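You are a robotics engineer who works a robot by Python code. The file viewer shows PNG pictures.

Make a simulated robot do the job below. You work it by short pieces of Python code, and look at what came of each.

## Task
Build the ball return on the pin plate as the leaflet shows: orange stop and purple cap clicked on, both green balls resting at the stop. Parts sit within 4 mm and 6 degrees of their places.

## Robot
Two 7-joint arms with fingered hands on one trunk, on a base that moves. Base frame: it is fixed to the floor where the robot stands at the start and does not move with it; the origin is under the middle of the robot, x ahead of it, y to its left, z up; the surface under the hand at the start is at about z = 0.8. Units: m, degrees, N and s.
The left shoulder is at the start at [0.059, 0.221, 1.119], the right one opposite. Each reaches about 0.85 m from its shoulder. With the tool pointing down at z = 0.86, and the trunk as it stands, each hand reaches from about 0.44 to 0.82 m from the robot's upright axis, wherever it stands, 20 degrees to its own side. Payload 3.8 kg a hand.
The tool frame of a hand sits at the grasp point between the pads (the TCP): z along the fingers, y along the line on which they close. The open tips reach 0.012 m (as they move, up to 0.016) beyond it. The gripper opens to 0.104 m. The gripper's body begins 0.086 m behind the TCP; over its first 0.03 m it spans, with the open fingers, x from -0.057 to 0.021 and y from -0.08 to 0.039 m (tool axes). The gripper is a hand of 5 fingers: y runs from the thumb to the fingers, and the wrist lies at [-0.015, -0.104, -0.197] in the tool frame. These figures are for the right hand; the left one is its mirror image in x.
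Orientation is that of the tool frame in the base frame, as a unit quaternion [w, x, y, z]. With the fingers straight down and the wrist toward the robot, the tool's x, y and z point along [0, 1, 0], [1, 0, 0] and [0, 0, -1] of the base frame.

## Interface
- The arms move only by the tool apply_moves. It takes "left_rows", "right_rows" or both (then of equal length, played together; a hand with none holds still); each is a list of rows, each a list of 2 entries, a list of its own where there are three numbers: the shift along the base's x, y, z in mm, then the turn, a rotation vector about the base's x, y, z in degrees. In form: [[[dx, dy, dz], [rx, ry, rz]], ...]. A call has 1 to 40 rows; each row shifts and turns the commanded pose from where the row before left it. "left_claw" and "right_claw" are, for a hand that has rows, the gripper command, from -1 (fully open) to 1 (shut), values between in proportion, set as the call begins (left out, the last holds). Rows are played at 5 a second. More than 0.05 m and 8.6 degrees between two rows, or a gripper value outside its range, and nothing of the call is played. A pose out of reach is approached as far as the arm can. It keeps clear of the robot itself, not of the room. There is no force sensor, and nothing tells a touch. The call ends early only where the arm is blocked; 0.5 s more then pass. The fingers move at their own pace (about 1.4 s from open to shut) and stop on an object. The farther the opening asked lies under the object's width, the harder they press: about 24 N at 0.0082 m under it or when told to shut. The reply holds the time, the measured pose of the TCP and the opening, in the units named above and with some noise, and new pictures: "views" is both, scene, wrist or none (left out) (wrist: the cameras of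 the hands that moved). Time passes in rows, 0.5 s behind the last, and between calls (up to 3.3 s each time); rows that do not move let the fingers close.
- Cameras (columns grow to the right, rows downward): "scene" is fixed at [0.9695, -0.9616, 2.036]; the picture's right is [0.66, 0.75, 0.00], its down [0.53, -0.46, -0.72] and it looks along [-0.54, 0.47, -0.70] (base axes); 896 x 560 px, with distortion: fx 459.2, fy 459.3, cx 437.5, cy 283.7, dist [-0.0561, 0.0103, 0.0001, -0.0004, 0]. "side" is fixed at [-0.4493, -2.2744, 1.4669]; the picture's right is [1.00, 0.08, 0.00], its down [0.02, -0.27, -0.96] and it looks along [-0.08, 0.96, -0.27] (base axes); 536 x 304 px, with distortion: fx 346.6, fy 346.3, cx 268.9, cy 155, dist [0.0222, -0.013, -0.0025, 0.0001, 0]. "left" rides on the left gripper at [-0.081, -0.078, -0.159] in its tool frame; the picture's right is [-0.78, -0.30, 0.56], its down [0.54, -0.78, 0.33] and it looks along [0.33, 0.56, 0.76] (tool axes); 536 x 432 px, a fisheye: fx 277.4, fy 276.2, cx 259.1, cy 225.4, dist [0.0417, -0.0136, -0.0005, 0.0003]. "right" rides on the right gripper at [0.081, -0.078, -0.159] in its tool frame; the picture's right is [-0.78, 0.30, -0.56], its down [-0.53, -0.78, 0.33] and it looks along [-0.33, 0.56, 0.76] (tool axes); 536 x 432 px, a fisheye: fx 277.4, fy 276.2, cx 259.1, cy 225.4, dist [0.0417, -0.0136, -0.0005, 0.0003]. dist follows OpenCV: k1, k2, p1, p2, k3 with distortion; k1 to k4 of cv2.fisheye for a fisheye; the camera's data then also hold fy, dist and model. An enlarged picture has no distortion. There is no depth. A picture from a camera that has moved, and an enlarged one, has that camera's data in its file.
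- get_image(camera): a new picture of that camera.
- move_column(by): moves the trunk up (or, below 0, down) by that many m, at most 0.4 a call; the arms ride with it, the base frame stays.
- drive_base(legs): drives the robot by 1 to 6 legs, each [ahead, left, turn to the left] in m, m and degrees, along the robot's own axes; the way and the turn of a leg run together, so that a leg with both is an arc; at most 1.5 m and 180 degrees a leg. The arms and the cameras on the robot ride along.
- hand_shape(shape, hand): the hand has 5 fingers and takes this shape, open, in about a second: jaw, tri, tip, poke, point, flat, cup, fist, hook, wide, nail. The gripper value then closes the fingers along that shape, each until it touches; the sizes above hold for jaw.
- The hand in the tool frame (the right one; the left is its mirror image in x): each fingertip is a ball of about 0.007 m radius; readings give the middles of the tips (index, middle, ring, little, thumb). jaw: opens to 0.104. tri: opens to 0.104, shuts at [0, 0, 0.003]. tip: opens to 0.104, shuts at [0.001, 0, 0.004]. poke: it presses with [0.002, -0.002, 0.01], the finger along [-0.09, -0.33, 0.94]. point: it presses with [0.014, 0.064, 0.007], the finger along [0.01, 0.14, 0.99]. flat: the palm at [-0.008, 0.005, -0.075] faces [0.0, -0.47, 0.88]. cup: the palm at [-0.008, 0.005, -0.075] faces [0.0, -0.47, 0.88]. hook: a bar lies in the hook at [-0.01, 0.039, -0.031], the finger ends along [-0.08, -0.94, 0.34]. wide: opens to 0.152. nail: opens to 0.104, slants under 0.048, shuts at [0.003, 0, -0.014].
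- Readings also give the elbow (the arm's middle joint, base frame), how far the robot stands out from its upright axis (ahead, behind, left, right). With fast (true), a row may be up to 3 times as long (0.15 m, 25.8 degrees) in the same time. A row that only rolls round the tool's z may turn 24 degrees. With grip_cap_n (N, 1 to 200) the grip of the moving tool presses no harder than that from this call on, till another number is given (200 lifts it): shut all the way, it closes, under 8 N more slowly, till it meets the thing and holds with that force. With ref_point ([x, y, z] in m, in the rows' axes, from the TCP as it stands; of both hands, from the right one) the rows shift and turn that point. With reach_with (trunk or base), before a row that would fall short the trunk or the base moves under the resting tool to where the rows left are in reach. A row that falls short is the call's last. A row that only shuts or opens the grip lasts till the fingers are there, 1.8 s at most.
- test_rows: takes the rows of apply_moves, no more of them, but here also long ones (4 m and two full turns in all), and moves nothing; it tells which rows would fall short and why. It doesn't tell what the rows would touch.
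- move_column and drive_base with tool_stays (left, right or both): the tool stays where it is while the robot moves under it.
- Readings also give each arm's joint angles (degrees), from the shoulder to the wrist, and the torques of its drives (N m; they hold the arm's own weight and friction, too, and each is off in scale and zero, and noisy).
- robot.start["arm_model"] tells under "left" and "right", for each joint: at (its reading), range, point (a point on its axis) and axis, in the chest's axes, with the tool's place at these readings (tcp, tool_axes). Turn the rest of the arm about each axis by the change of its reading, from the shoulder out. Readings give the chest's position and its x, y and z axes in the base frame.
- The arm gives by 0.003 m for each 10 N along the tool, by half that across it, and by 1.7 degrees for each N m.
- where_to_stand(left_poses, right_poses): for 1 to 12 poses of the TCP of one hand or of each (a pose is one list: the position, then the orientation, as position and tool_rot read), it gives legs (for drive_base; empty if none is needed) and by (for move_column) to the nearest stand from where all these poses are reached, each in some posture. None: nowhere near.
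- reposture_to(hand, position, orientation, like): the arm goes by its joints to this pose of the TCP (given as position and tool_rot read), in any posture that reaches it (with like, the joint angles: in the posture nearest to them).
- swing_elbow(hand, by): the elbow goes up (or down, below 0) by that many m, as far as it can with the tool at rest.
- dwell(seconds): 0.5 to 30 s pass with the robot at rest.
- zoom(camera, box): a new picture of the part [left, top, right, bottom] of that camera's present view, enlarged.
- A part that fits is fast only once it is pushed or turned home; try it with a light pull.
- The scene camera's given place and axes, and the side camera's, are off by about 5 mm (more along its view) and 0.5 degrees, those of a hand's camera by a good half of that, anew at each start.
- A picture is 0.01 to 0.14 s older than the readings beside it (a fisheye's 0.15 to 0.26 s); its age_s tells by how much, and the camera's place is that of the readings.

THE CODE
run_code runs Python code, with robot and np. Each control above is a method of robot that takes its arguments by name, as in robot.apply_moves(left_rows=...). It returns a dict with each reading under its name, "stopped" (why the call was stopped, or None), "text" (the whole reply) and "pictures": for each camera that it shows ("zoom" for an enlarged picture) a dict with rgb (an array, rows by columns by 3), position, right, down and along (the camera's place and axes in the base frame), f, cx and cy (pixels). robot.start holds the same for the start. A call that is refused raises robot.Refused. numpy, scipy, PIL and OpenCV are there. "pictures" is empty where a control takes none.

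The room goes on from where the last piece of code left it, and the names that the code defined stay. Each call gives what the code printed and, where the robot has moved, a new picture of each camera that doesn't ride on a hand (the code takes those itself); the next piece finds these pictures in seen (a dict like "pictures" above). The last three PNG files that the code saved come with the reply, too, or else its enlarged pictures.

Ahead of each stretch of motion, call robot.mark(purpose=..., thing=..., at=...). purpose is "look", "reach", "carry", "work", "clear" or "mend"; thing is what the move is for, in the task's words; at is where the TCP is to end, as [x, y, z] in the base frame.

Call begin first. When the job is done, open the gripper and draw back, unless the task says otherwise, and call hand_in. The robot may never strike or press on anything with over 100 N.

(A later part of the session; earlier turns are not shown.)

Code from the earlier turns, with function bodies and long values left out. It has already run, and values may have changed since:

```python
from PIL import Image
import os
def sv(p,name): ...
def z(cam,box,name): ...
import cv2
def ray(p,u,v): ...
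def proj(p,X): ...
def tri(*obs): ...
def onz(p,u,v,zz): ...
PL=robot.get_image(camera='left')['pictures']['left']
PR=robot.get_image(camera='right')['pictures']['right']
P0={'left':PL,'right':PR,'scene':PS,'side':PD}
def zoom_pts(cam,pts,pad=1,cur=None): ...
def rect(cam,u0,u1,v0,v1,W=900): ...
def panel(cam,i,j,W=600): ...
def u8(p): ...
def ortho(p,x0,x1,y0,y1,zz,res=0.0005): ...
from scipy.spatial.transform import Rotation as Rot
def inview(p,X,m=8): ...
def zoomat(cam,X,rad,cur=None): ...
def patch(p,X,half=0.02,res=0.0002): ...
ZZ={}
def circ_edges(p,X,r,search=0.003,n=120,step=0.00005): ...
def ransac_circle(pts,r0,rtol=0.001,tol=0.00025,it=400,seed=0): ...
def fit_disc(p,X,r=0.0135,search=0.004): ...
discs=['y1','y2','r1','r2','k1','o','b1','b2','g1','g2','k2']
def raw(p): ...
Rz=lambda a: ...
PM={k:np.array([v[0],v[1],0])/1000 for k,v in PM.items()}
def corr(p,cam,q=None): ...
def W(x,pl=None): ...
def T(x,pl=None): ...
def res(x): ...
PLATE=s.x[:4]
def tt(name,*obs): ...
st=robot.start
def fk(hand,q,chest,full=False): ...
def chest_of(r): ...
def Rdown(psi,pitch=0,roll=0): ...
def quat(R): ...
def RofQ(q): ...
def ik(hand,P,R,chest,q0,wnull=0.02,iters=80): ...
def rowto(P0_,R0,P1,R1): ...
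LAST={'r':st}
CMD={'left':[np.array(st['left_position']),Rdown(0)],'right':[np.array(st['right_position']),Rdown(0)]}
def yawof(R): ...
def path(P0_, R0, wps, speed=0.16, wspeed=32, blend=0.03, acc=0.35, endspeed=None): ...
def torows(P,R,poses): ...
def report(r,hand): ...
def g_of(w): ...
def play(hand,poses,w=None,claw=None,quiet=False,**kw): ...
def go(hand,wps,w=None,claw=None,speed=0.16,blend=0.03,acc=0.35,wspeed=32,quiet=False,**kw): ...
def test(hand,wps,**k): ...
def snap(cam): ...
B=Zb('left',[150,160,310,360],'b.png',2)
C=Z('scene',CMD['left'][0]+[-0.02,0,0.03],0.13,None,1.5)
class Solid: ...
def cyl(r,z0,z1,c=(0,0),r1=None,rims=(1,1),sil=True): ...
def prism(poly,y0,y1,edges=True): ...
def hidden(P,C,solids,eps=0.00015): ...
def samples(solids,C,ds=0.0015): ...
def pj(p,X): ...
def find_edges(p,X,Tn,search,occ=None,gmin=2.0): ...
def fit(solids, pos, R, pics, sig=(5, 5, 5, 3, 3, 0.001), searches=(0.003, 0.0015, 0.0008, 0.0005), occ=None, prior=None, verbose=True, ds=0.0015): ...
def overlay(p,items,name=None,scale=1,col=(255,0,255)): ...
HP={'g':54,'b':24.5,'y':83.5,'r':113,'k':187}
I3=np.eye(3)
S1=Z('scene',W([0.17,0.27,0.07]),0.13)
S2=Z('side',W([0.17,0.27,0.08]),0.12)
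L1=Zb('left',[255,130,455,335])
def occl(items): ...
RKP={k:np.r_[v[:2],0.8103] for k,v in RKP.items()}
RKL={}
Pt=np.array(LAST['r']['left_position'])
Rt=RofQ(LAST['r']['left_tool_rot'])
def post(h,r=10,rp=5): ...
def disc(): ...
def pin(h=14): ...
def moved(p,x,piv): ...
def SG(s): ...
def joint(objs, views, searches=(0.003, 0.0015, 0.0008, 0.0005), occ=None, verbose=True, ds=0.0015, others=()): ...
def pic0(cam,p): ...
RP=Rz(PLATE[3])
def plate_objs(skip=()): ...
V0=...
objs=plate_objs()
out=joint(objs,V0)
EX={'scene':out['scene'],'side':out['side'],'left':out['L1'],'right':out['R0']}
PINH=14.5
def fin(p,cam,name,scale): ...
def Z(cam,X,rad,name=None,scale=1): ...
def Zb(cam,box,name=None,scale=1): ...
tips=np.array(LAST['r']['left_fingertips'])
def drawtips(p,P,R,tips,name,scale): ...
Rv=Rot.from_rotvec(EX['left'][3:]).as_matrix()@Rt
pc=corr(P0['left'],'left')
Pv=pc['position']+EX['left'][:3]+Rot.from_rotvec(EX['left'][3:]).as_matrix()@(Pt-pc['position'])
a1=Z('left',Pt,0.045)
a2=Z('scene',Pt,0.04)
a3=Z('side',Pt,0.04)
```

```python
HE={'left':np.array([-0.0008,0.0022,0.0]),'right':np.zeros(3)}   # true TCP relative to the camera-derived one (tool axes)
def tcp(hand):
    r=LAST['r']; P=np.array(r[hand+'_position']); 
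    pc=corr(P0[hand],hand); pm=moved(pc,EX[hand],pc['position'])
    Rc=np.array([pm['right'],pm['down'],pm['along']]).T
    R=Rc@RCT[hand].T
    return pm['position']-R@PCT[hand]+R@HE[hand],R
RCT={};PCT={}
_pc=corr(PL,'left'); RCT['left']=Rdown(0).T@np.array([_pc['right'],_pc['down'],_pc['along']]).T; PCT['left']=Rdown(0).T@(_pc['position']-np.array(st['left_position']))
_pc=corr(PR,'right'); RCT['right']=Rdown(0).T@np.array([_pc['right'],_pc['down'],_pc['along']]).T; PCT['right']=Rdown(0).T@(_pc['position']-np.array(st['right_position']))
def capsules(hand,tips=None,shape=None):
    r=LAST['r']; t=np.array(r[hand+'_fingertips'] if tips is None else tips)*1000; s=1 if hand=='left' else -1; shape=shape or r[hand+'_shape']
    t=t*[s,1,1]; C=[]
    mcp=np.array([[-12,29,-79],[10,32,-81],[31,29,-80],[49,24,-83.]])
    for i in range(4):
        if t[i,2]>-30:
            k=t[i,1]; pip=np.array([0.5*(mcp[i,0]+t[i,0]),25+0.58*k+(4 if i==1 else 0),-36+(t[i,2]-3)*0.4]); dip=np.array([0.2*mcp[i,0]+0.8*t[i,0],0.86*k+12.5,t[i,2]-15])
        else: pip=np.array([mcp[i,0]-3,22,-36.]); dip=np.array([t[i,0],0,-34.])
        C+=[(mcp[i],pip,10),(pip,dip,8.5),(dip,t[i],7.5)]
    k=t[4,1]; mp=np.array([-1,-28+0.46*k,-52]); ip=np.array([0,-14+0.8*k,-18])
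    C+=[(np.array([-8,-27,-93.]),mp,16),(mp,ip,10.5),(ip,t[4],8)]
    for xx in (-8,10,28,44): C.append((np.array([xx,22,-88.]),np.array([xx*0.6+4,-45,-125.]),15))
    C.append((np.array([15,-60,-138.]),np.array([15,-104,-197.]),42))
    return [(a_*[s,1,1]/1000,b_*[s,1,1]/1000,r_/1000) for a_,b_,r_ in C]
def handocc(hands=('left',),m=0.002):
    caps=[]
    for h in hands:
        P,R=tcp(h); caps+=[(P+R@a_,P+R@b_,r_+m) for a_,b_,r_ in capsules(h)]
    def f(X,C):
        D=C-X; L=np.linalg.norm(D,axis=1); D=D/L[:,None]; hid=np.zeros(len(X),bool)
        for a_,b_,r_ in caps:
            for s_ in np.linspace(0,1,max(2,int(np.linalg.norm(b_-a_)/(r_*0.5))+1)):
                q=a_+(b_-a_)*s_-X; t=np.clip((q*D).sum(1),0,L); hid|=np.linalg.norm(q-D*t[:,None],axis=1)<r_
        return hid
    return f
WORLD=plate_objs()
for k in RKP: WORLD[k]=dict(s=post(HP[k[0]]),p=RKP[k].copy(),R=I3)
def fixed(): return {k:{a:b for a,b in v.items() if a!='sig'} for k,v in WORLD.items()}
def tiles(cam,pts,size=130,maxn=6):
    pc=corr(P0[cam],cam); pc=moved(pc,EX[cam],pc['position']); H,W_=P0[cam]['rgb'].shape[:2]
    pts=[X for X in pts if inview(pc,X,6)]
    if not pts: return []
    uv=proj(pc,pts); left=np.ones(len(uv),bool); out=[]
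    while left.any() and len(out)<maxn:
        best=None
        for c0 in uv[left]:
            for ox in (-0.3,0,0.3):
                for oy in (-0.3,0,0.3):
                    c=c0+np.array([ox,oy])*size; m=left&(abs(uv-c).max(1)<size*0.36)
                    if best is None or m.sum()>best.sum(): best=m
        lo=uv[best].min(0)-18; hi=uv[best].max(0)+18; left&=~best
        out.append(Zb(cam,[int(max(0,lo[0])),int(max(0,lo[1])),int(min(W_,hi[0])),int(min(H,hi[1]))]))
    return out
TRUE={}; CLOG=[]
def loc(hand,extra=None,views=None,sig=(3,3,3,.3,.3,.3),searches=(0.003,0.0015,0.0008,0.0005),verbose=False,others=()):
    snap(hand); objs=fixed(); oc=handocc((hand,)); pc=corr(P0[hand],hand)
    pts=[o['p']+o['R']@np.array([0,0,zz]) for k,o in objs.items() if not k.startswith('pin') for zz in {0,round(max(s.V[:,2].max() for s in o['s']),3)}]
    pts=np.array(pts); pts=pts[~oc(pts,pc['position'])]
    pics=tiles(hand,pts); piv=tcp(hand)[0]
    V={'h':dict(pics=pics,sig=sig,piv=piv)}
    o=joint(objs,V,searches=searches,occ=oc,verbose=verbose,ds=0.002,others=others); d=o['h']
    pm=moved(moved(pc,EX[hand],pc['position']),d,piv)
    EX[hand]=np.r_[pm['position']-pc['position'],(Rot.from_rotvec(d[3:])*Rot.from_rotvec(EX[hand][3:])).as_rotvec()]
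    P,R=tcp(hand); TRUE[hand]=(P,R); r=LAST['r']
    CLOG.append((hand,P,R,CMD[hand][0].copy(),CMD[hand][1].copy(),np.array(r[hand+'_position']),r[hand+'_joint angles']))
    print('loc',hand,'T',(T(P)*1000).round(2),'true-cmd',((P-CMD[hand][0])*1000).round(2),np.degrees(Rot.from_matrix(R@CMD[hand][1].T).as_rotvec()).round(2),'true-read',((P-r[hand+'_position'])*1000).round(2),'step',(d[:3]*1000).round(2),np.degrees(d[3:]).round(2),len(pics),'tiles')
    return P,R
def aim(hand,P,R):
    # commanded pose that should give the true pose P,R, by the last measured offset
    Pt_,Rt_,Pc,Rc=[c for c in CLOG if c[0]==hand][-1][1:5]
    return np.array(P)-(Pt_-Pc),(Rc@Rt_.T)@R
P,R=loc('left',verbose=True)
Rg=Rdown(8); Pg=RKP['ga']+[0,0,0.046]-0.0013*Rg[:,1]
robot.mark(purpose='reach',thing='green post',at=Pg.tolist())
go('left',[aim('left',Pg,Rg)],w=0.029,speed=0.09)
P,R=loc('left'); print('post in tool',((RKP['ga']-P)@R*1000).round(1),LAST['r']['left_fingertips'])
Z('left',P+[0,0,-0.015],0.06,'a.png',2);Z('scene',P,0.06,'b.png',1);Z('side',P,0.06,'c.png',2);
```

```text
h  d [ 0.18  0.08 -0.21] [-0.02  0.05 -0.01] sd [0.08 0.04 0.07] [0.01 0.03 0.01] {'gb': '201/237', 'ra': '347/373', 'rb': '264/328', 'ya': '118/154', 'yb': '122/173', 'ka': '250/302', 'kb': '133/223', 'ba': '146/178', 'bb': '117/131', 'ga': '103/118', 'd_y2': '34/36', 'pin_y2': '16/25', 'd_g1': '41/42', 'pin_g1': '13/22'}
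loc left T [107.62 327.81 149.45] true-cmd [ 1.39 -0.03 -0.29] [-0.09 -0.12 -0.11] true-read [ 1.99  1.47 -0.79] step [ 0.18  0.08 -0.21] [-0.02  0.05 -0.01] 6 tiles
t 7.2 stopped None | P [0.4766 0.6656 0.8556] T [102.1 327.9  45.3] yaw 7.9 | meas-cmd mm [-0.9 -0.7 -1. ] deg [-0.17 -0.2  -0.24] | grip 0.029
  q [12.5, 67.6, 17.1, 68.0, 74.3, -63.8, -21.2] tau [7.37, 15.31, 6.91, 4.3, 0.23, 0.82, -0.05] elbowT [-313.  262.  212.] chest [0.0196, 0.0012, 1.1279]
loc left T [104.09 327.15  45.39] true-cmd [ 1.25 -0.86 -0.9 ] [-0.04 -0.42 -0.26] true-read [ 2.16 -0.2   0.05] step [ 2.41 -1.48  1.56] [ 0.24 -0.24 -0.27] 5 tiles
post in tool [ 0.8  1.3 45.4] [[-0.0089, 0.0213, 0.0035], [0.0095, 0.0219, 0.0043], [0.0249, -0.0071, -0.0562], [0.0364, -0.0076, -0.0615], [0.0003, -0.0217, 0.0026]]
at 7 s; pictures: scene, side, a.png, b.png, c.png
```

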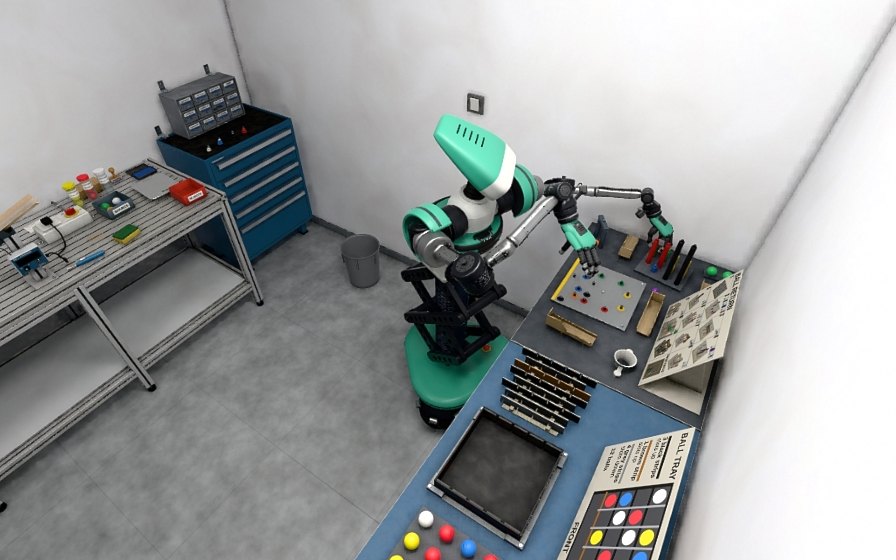

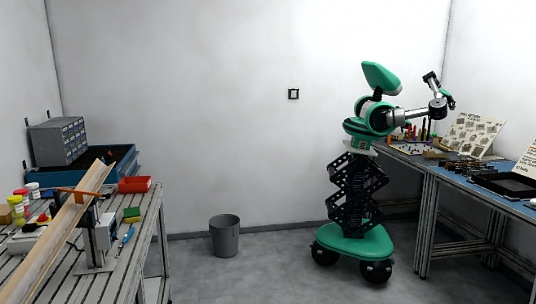

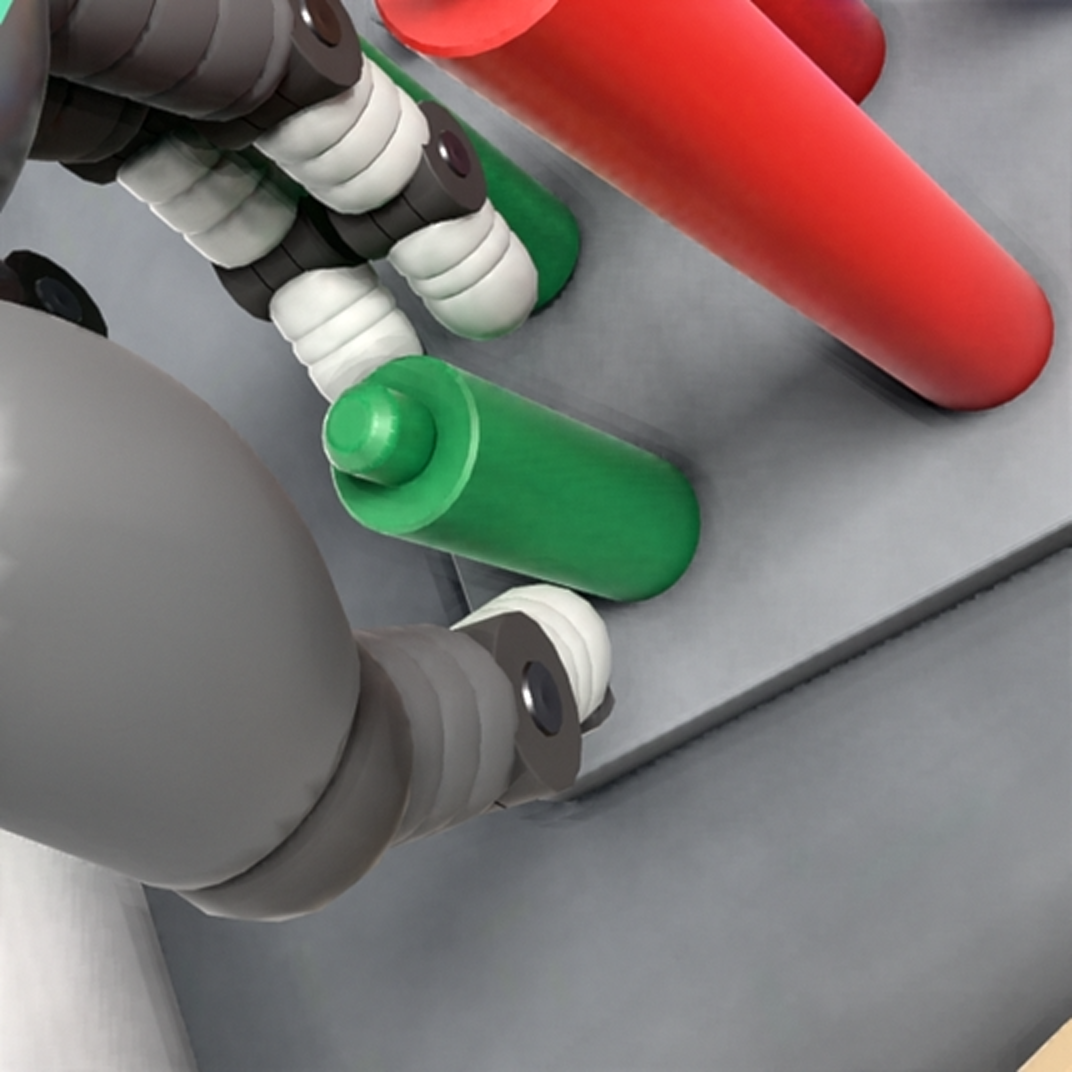

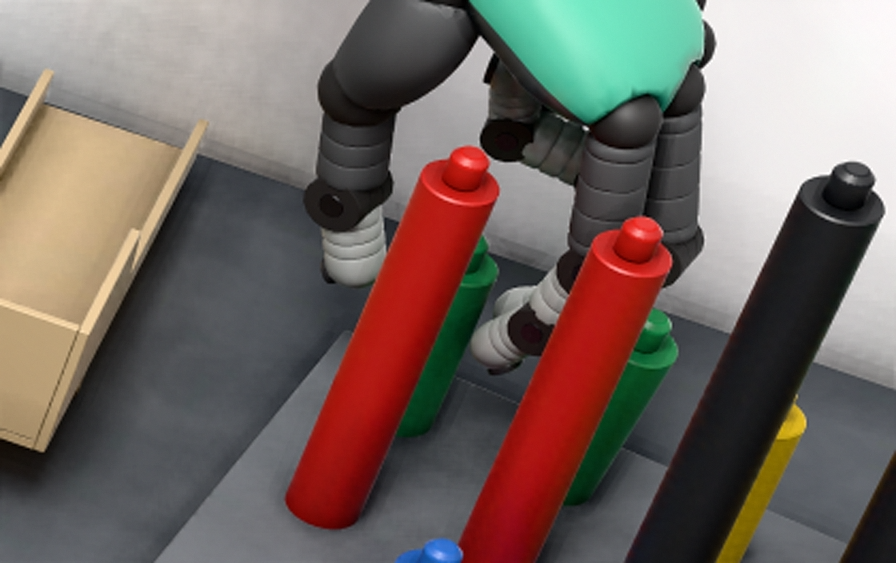

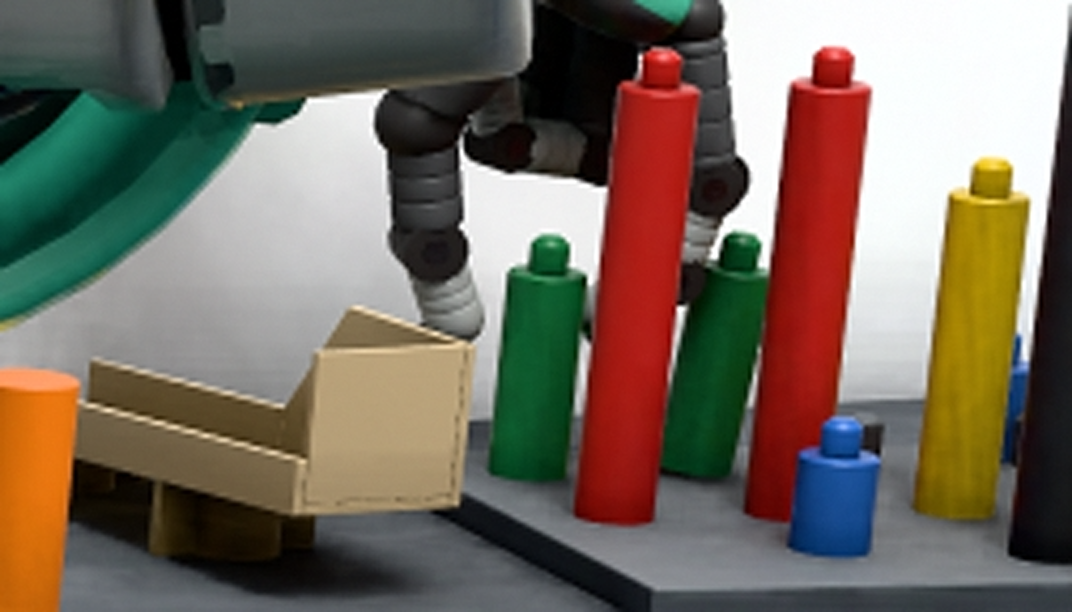

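```python
A=Z('left',P+[0,0,0.02],0.075,None,2); B=Z('scene',P+[0,0,0.02],0.06,None,1.3); C=Z('side',P+[0,0,0.02],0.06,None,2)
H29=(A,B,C,P,R,LAST['r']['left_fingertips'])
def hold(hand,n=1,**kw): return play(hand,[(CMD[hand][0].copy(),CMD[hand][1].copy())]*n,**kw)
def setcam(hand,P,R):
    pc=corr(P0[hand],hand); Rc=np.array([pc['right'],pc['down'],pc['along']]).T
    EX[hand]=np.r_[P-R@HE[hand]+R@PCT[hand]-pc['position'],Rot.from_matrix(R@RCT[hand]@Rc.T).as_rotvec()]
def predict(hand):
    snap(hand); c=[c for c in CLOG if c[0]==hand]
    if not c: return tcp(hand)
    Pt_,Rt_,Pc,Rc,Pr=c[-1][1:6]
    P=CMD[hand][0]+(Pt_-Pc); R=(Rt_@Rc.T)@CMD[hand][1]
    P2=np.array(LAST['r'][hand+'_position'])+(Pt_-Pr)
    P=0.5*(P+P2) if np.linalg.norm(P-P2)<0.003 else P2
    setcam(hand,P,R); return P,R
_loc=loc
def loc(hand,**k):
    predict(hand); return _loc(hand,**k)
robot.mark(purpose='reach',thing='green post',at=Pg.tolist())
r=hold('left',1,claw=1,grip_cap_n=15); print(r['left_fingertips'])
gb=WORLD.pop('gb'); ga=WORLD.pop('ga')
P,R=loc('left')
a1=Z('left',P+[0,0,-0.015],0.06,'a.png',2);a2=Z('scene',P,0.06,'b.png',1);a3=Z('side',P,0.06,'c.png',2)
o=joint(dict(fixed(),ga=dict(ga,sig=(2,2,1,3,3,1e-3)),gb=dict(gb,sig=(2,2,1,3,3,1e-3))),{'l':dict(pics=[a1]),'s':dict(pics=[a2]),'d':dict(pics=[a3])},occ=handocc())
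print('post in tool',((o['ga'][0]-P)@R*1000).round(1),(R.T@o['ga'][1])[:,2])
```

```text
t 8.7 stopped None | P [0.4766 0.6657 0.8561] T [102.1 328.   45.8] yaw 8.3 | meas-cmd mm [-0.9 -0.6 -0.5] deg [-0.25 -0.13  0.17] | grip 0.0118
  q [12.4, 67.7, 17.1, 68.2, 74.1, -63.7, -20.6] tau [7.9, 15.0, 6.69, 3.65, 0.31, 0.67, -0.01] elbowT [-313.  262.  212.] chest [0.0195, 0.0011, 1.1279]
[[-0.0083, 0.0118, 0.0038], [0.009, 0.014, 0.004], [0.0252, -0.0072, -0.0585], [0.0364, -0.0072, -0.0653], [-0.0004, -0.0145, 0.0035]]
loc left T [104.4  327.33  45.16] true-cmd [ 1.5  -0.6  -1.13] [-0.07 -0.46  0.23] true-read [ 2.4  -0.04 -0.68] step [ 0.25  0.21 -0.48] [-0.02 -0.04  0.49] 4 tiles
ga T [105.27 327.38  -0.01] d [-0.35 -0.47 -0.01] [ 0.34 -0.9  -0.  ] sd [0.08 0.12 0.12] [0.17 0.13 0.  ] {'l': '92/97', 's': '35/46', 'd': '67/106'}
gb T [150.77 321.    -0.12] d [-0.3  -1.09 -0.12] [-0.32 -0.07 -0.  ] sd [0.1  0.14 0.12] [0.28 0.16 0.  ] {'l': '46/46', 's': '52/63', 'd': '67/84'}
post in tool [ 0.2  0.6 45.2] [-0.004  -0.0106 -0.9999]
at 9 s; pictures: scene, side, a.png, b.png, c.png
```

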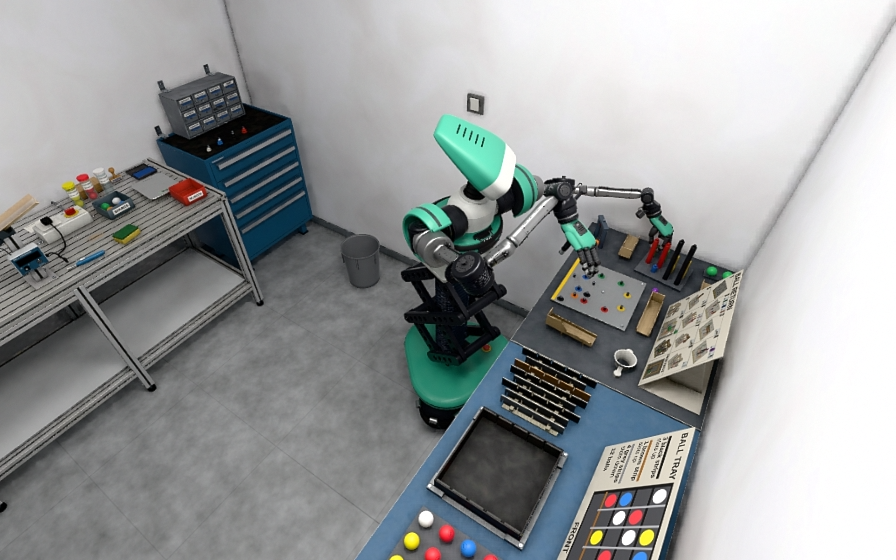

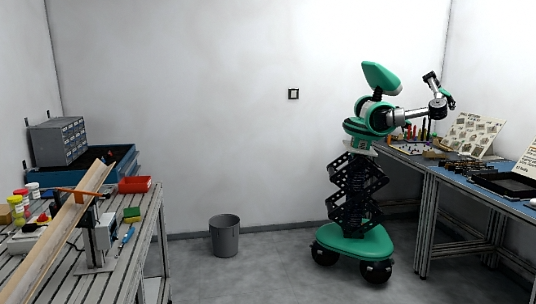

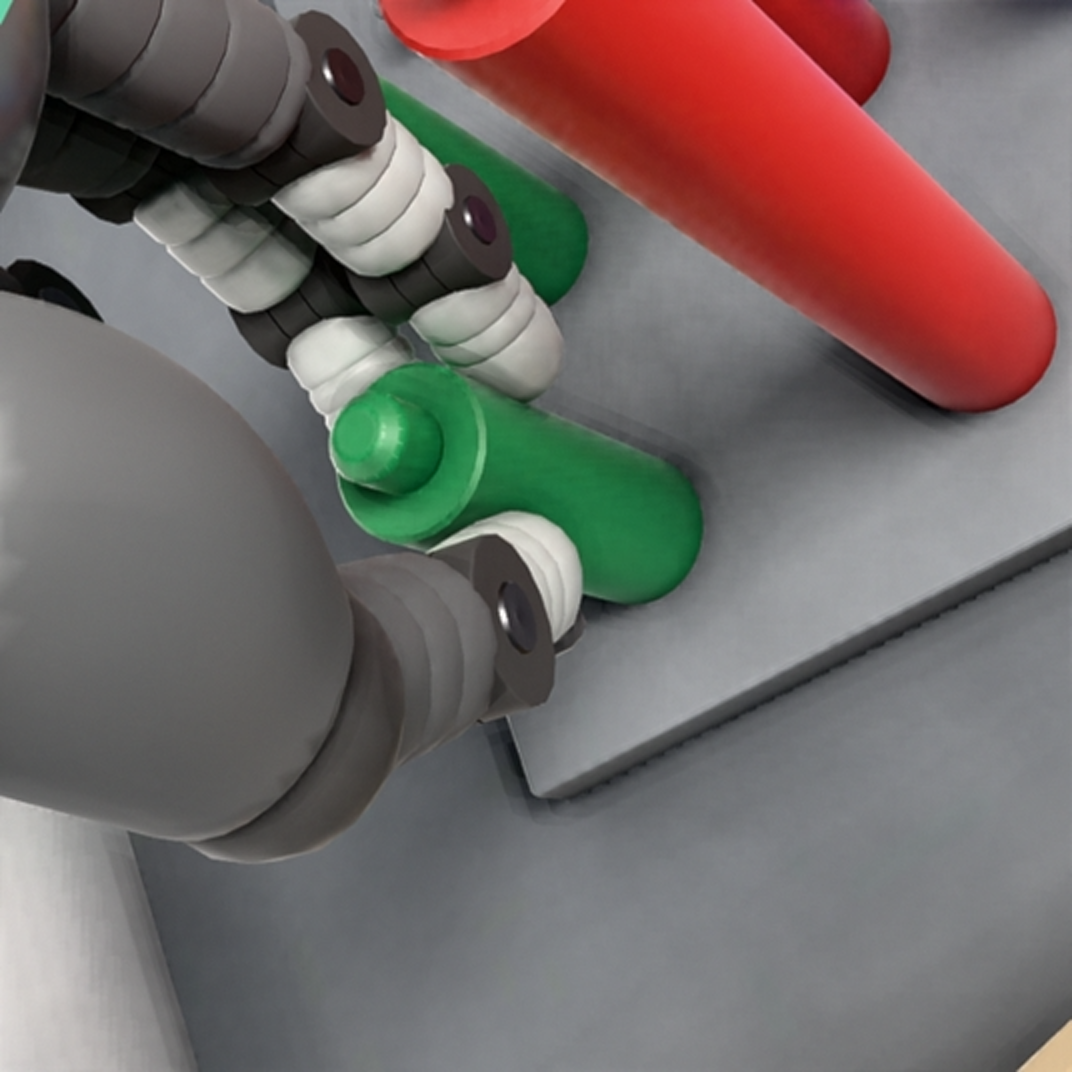

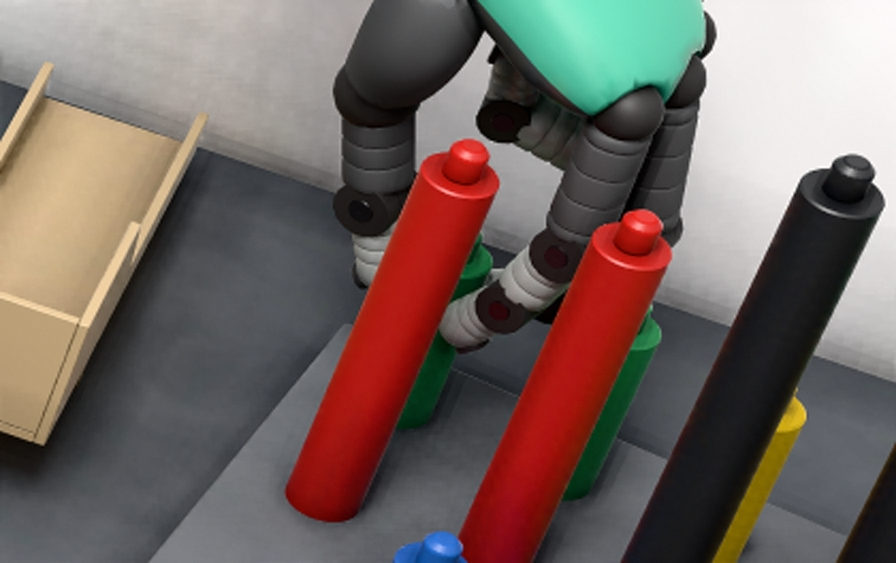

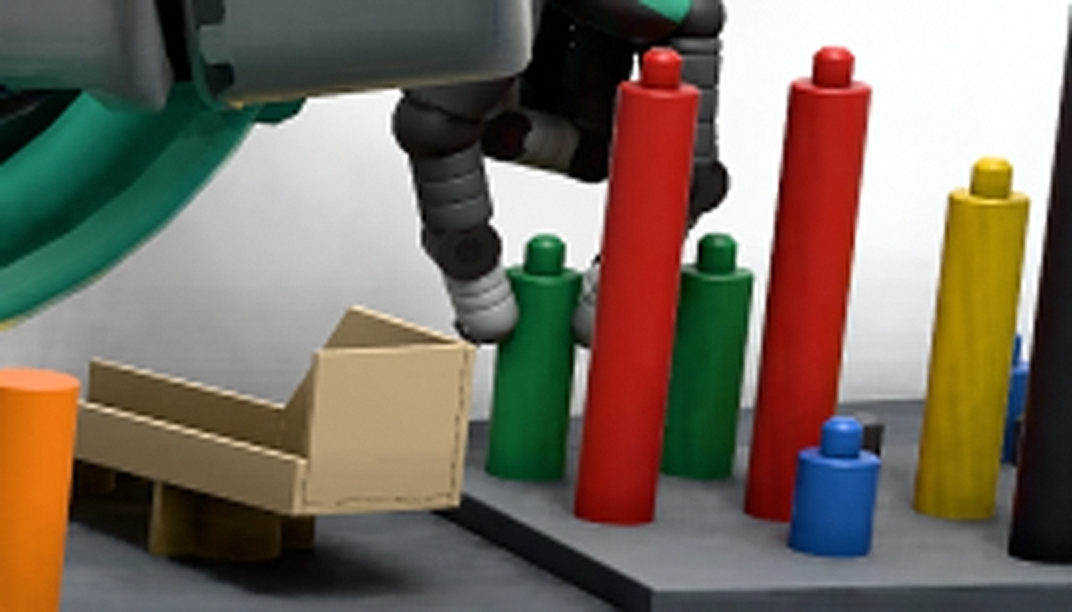

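```python
WORLD['gb']=dict(gb,p=np.r_[o['gb'][0][:2],PLATE[2]]); RKP['gb']=WORLD['gb']['p']
HELD={'left':dict(s=post(54),p=(o['ga'][0]-P)@R,R=R.T@o['ga'][1])}
def tool_for(hand,Po,Ro):
    h=HELD[hand]; R=Ro@h['R'].T; return Po-R@h['p'],R
def upright(hand,Po,psi):
    # tool pose that stands the held round part upright at Po, with tool yaw psi
    h=HELD[hand]; R=Rdown(psi); ax=R@h['R'][:,2]; rv=np.cross(ax,[0,0,1.]); R=Rot.from_rotvec(rv).as_matrix()@R
    return Po-R@h['p'],R
def heldfit(hand,sig=(2,2,2,2,2,1e-3),rad=0.06,cams=('scene','side'),show=True,ctr=None,searches=(0.003,0.0015,0.0008,0.0005),extra={}):
    P,R=tcp(hand); h=HELD[hand]; po=P+R@h['p']; Ro=R@h['R']
    V_=np.vstack([s.V for s in h['s']]); c=po+Ro@((V_.min(0)+V_.max(0))/2) if ctr is None else ctr
    pics=[Z(cm,c,rad) for cm in (hand,)+tuple(cams)]
    o=joint(dict(fixed(),held=dict(s=h['s'],p=po,R=Ro,sig=sig),**extra),{p['cam']:dict(pics=[p]) for p in pics},occ=handocc((hand,)),searches=searches)
    po,Ro=o['held']; h['p']=(po-P)@R; h['R']=R.T@Ro
    print('held in tool',(h['p']*1000).round(2),'tilt(T)',np.degrees((RP.T@Ro)[:2,2]).round(2),'yawT %.2f'%np.degrees(np.arctan2((RP.T@Ro)[1,0],(RP.T@Ro)[0,0])))
    if show: sheet(pics,[(h['s'],po,Ro)])
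    return po,Ro
def sheet(pics,items=(),name='a.png',hgt=640):
    ims=[]
    for p in pics:
        H_,W_=p['rgb'].shape[:2]; im=overlay(p,items,None,hgt/H_)
        if W_>H_*1.1: w_=im.shape[1]; im=im[:,int(w_/2-hgt*0.55):int(w_/2+hgt*0.55)]
        ims.append(im[:hgt])
    Image.fromarray(np.hstack(ims)).save(name)
up=lambda mm:np.array([0,0,mm/1000])
Pc,Rc=CMD['left']
tgt=aim('left',*upright('left',W(PM['g1'])+up(22),12))
wps=[(Pc+up(25),Rc),(Pc+up(150)+[-0.012,-0.005,0],Rc),(np.r_[0.47,0.56,Pc[2]+0.155],Rdown(10)),(tgt[0]+up(50),tgt[1]),tgt]
if test('left',wps):
    robot.mark(purpose='carry',thing='green post',at=tgt[0].tolist())
    go('left',wps,blend=0.05)
    P,R=loc('left'); po,Ro=heldfit('left'); print('off pin',(T(po)-PM['g1'])*1000)
```

```text
17 rows: every row is in reach
t 12.5 stopped None | P [0.4833 0.4157 0.879 ] T [42.9 85.  68.7] yaw 11.9 | meas-cmd mm [-0.4 -1.1  0.4] deg [-0.05 -0.14  0.16] | grip 0.0112
  q [1.7, 64.9, 14.8, 117.1, 51.5, -74.6, 31.1] tau [7.36, 9.57, 7.78, 3.12, -0.4, 0.72, -0.08] elbowT [-335.  266.  192.] chest [0.0208, -0.0001, 1.1259]
loc left T [45.18 85.05 71.62] true-cmd [ 1.77 -0.49  3.31] [-0.11 -0.09  0.19] true-read [2.15 0.62 2.88] step [0.01 0.39 4.  ] [-0.04  0.37 -0.04] 6 tiles
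held T [45.86 84.3  24.9 ] d [ 1.03 -0.52 -1.53] [-1.73 -1.28  0.  ] sd [0.09 0.15 0.18] [0.23 0.16 0.  ] {'left': '83/90', 'scene': '26/80', 'side': '53/93'}
held in tool [-0.55  1.52 46.7 ] tilt(T) [-0.41  1.95] yawT -11.59
off pin [ 0.861  -0.6974 24.9041]
at 13 s; pictures: scene, side
```

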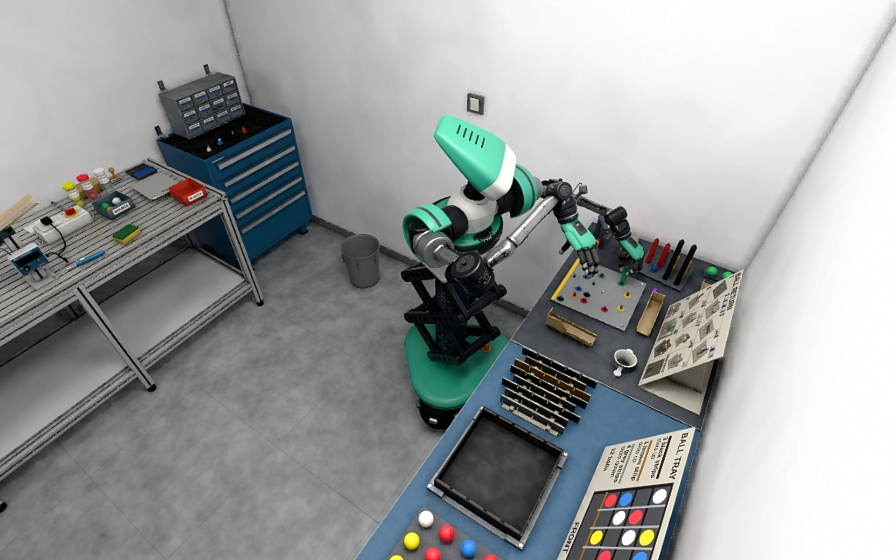

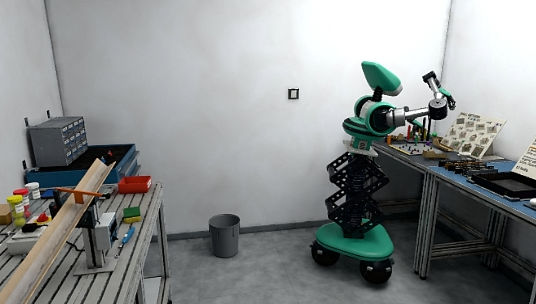

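View /workdir/runs/start0/a.png

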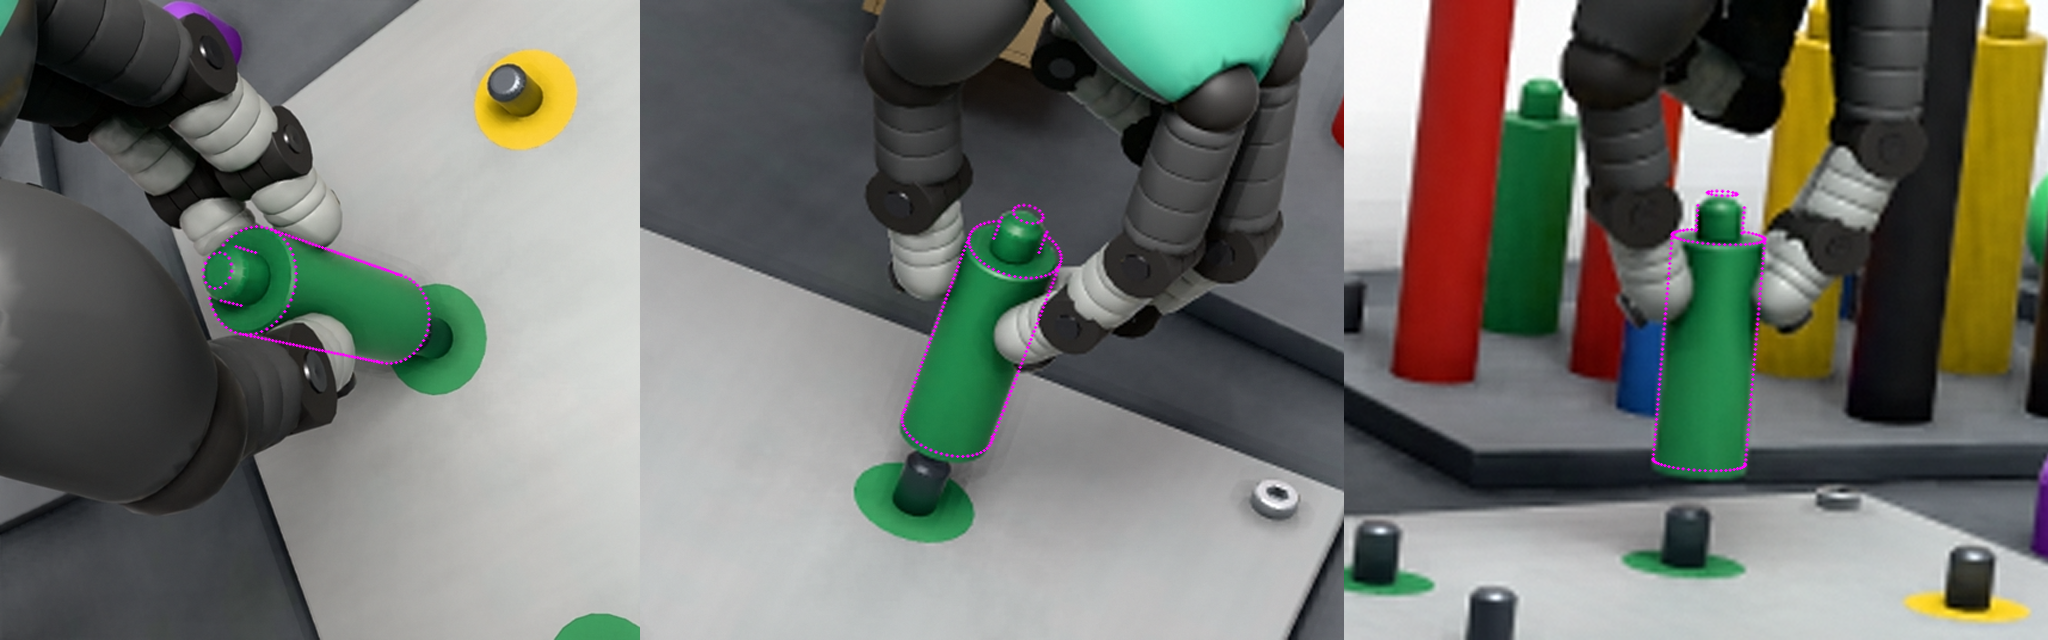

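```python
P,R=_loc('left',verbose=True); po,Ro=heldfit('left'); print('off pin',(T(po)-PM['g1'])*1000)
print(os.listdir('.')[:10], Image.open('a.png').size)
```

```text
h  d [0.02 0.03 0.02] [-0.01  0.   -0.  ] sd [0.04 0.04 0.06] [0.02 0.03 0.02] {'d_r2': '42/42', 'pin_r2': '14/24', 'd_k1': '42/42', 'pin_k1': '17/26', 'd_o': '22/22', 'pin_o': '3/3', 'd_b1': '42/42', 'pin_b1': '18/25', 'd_y1': '42/42', 'pin_y1': '17/25', 'd_y2': '42/42', 'pin_y2': '17/26', 'd_b2': '42/42', 'pin_b2': '12/24', 'd_g2': '42/42', 'pin_g2': '10/23', 'pin_p1': '6/16', 'ka': '46/53', 'kb': '35/51', 'd_r1': '42/42', 'pin_r1': '19/26', 'd_g1': '31/31', 'pin_g1': '4/8'}
loc left T [45.2  85.07 71.63] true-cmd [ 1.79 -0.47  3.32] [-0.12 -0.09  0.19] true-read [2.16 0.65 2.89] step [0.02 0.03 0.02] [-0.01  0.   -0.  ] 6 tiles
held T [45.54 83.79 23.23] d [-0.19 -0.6  -1.69] [-1.59  0.62 -0.  ] sd [0.09 0.17 0.16] [0.23 0.18 0.  ] {'left': '58/84', 'scene': '53/94', 'side': '61/115'}
held in tool [-1.09  1.24 48.39] tilt(T) [0.6  3.33] yawT -11.58
off pin [ 0.54   -1.2093 23.2318]
['leaf2.png', 'table.png', 'now.json', '.link', 'leaf.png', '.new', 'a.png', '.mark', 'c.png', '.shown'] (2048, 640)
at 13 s; pictures: none, as the robot has not moved
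```

```python
def sheet(pics,items=(),name='a.png',hgt=500):
    ims=[]
    for p in pics:
        H_,W_=p['rgb'].shape[:2]; im=overlay(p,items,None,hgt/H_)
        if W_>H_*1.1: w_=im.shape[1]; im=im[:,int(w_/2-hgt*0.53):int(w_/2+hgt*0.53)]
        ims.append(im[:hgt])
    Image.fromarray(np.hstack(ims)).save(name)
print(P0['left']['age_s'])
r=robot.dwell(seconds=0.5); LAST['r']=r; report(r,'left')
P,R=loc('left'); po,Ro=heldfit('left'); print('off pin',(T(po)-PM['g1'])*1000)
```

```text
0.227
t 13.0 stopped None | P [0.4833 0.4158 0.8791] T [43.  85.1 68.8] yaw 11.9 | meas-cmd mm [-0.4 -1.   0.5] deg [-0.05 -0.14  0.16] | grip 0.0112
  q [1.7, 64.9, 14.8, 117.1, 51.5, -74.6, 31.1] tau [7.74, 9.54, 7.74, 2.91, -0.33, 0.67, -0.06] elbowT [-335.  266.  192.] chest [0.0208, -0.0001, 1.1259]
loc left T [45.17 85.29 69.47] true-cmd [ 1.71 -0.26  1.16] [-0.06 -0.08  0.2 ] true-read [2.08 0.76 0.64] step [-0.08  0.16 -2.21] [0.06 0.01 0.01] 6 tiles
held T [45.68 84.18 23.31] d [0.12 0.15 2.24] [ 1.46 -0.85  0.  ] sd [0.09 0.15 0.14] [0.19 0.14 0.  ] {'left': '87/92', 'scene': '86/114', 'side': '57/115'}
held in tool [-0.97  1.35 46.15] tilt(T) [-0.6   2.08] yawT -11.58
off pin [ 0.6815 -0.8219 23.3119]
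at 13 s; pictures: scene, side, a.png
```

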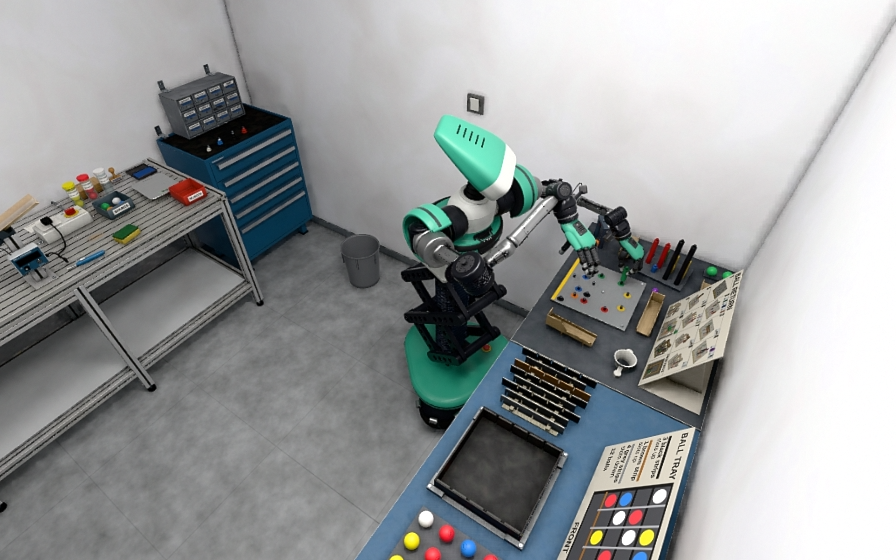

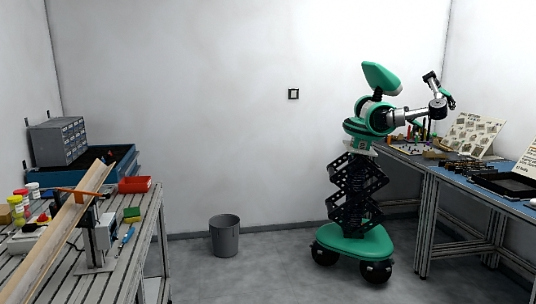

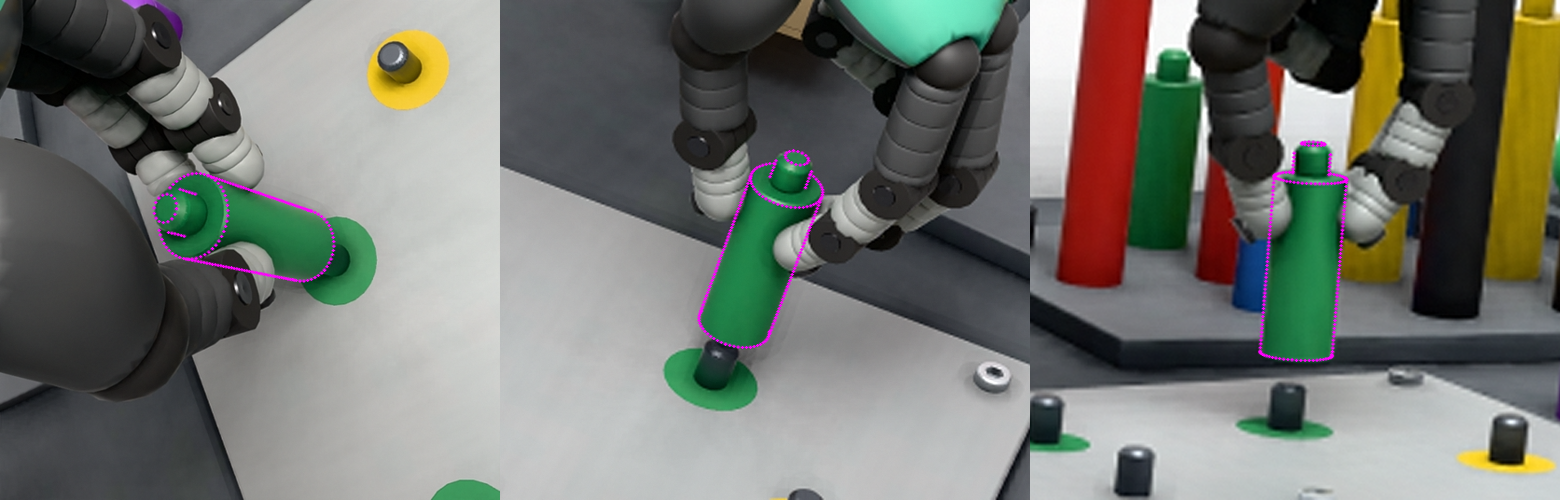

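```python
def go(hand,wps,w=None,claw=None,speed=0.16,blend=0.03,acc=0.35,wspeed=32,quiet=False,pre=0,post_=1,**kw):
    poses=path(*CMD[hand],wps,speed,wspeed,blend,acc)
    poses=[(CMD[hand][0].copy(),CMD[hand][1].copy())]*pre+poses+[poses[-1]]*post_
    return play(hand,poses,w,claw,quiet,**kw)
def seat_post(hand,key,psi,z_first=17.5,z_end=-0.7):
    a1=aim(hand,*upright(hand,W(PM[key])+up(z_first),psi)); a2=(a1[0]-up(z_first-z_end),a1[1])
    robot.mark(purpose='carry',thing=THING,at=a2[0].tolist())
    return go(hand,[a1,a2],speed=0.025,blend=0.002,acc=0.2,wspeed=12)
THING='green post'
seat_post('left','g1',12)
P,R=loc('left'); po,Ro=heldfit('left'); print('off pin',(T(po)-PM['g1'])*1000)
```

```text
t 14.9 stopped None | P [0.4844 0.4162 0.8561] T [44.1 85.2 45.8] yaw 12.0 | meas-cmd mm [0.7 0.3 1.5] deg [-0.06 -0.1   0.22] | grip 0.0113
  q [2.7, 65.2, 9.9, 116.2, 48.2, -73.2, 32.2] tau [6.36, 9.62, 6.44, 2.76, -0.13, 0.38, -0.06] elbowT [-335.  262.  188.] chest [0.0205, -0.0003, 1.1259]
loc left T [45.2  84.22 46.26] true-cmd [ 1.97 -0.41  1.95] [-0.04  0.03  0.18] true-read [ 1.28 -0.67  0.42] step [-0.27 -0.79  0.29] [ 0.02  0.1  -0.02] 6 tiles
held T [45.2  84.64  0.42] d [ 0.1  -0.16  0.33] [-0.22 -0.1   0.  ] sd [0.08 0.13 0.14] [0.18 0.13 0.  ] {'left': '87/94', 'scene': '78/114', 'side': '49/108'}
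held in tool [-1.14  1.41 45.81] tilt(T) [0.06 0.2 ] yawT -11.61
off pin [ 0.1995 -0.3611  0.4198]
at 15 s; pictures: scene, side, a.png
```

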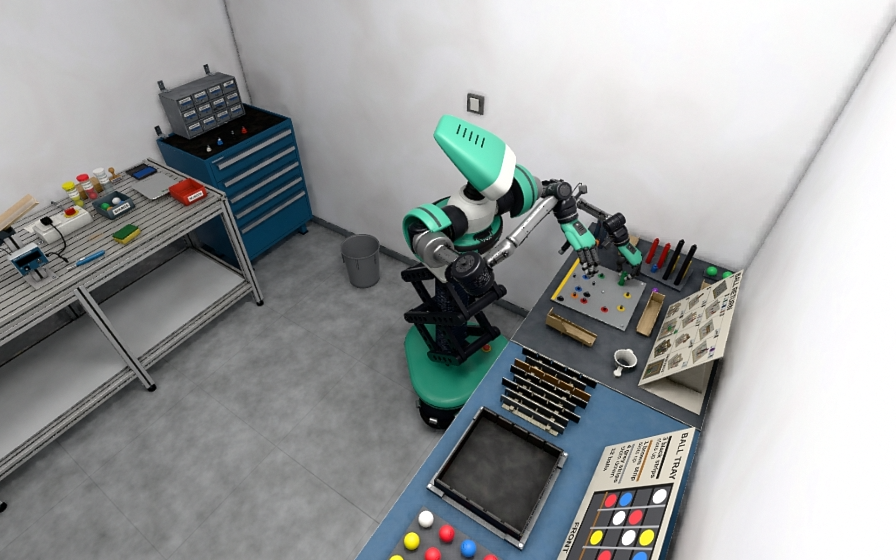

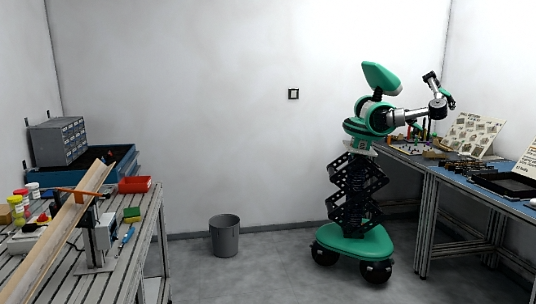

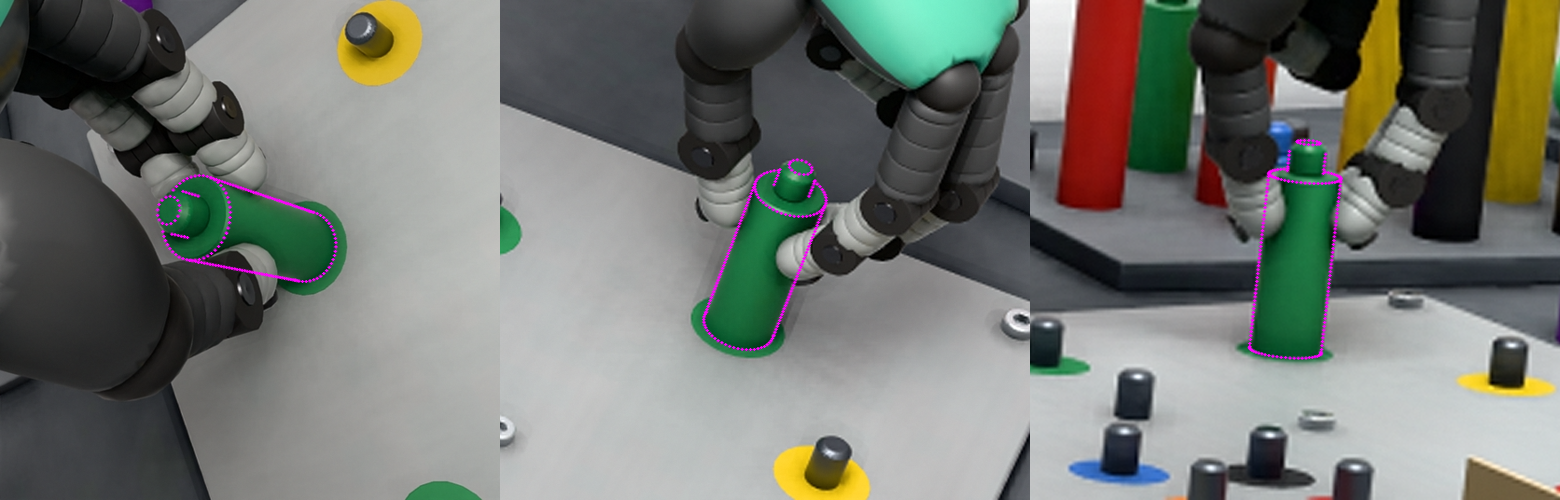

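```python
A=Z('left',P+[0,0,0.035],0.06,'a.png',1.8); B=Z('scene',P+[0,0,0.04],0.055,'b.png',1.4); C=Z('side',P+[0,0,0.04],0.055,'c.png',2.4)
print(LAST['r']['left_fingertips'])
```

```text
[[-0.0083, 0.0118, 0.0038], [0.0082, 0.0133, 0.004], [0.0253, -0.0041, -0.0658], [0.0366, -0.0049, -0.0695], [-0.0004, -0.0145, 0.0035]]
at 15 s; pictures: a.png, b.png, c.png
```

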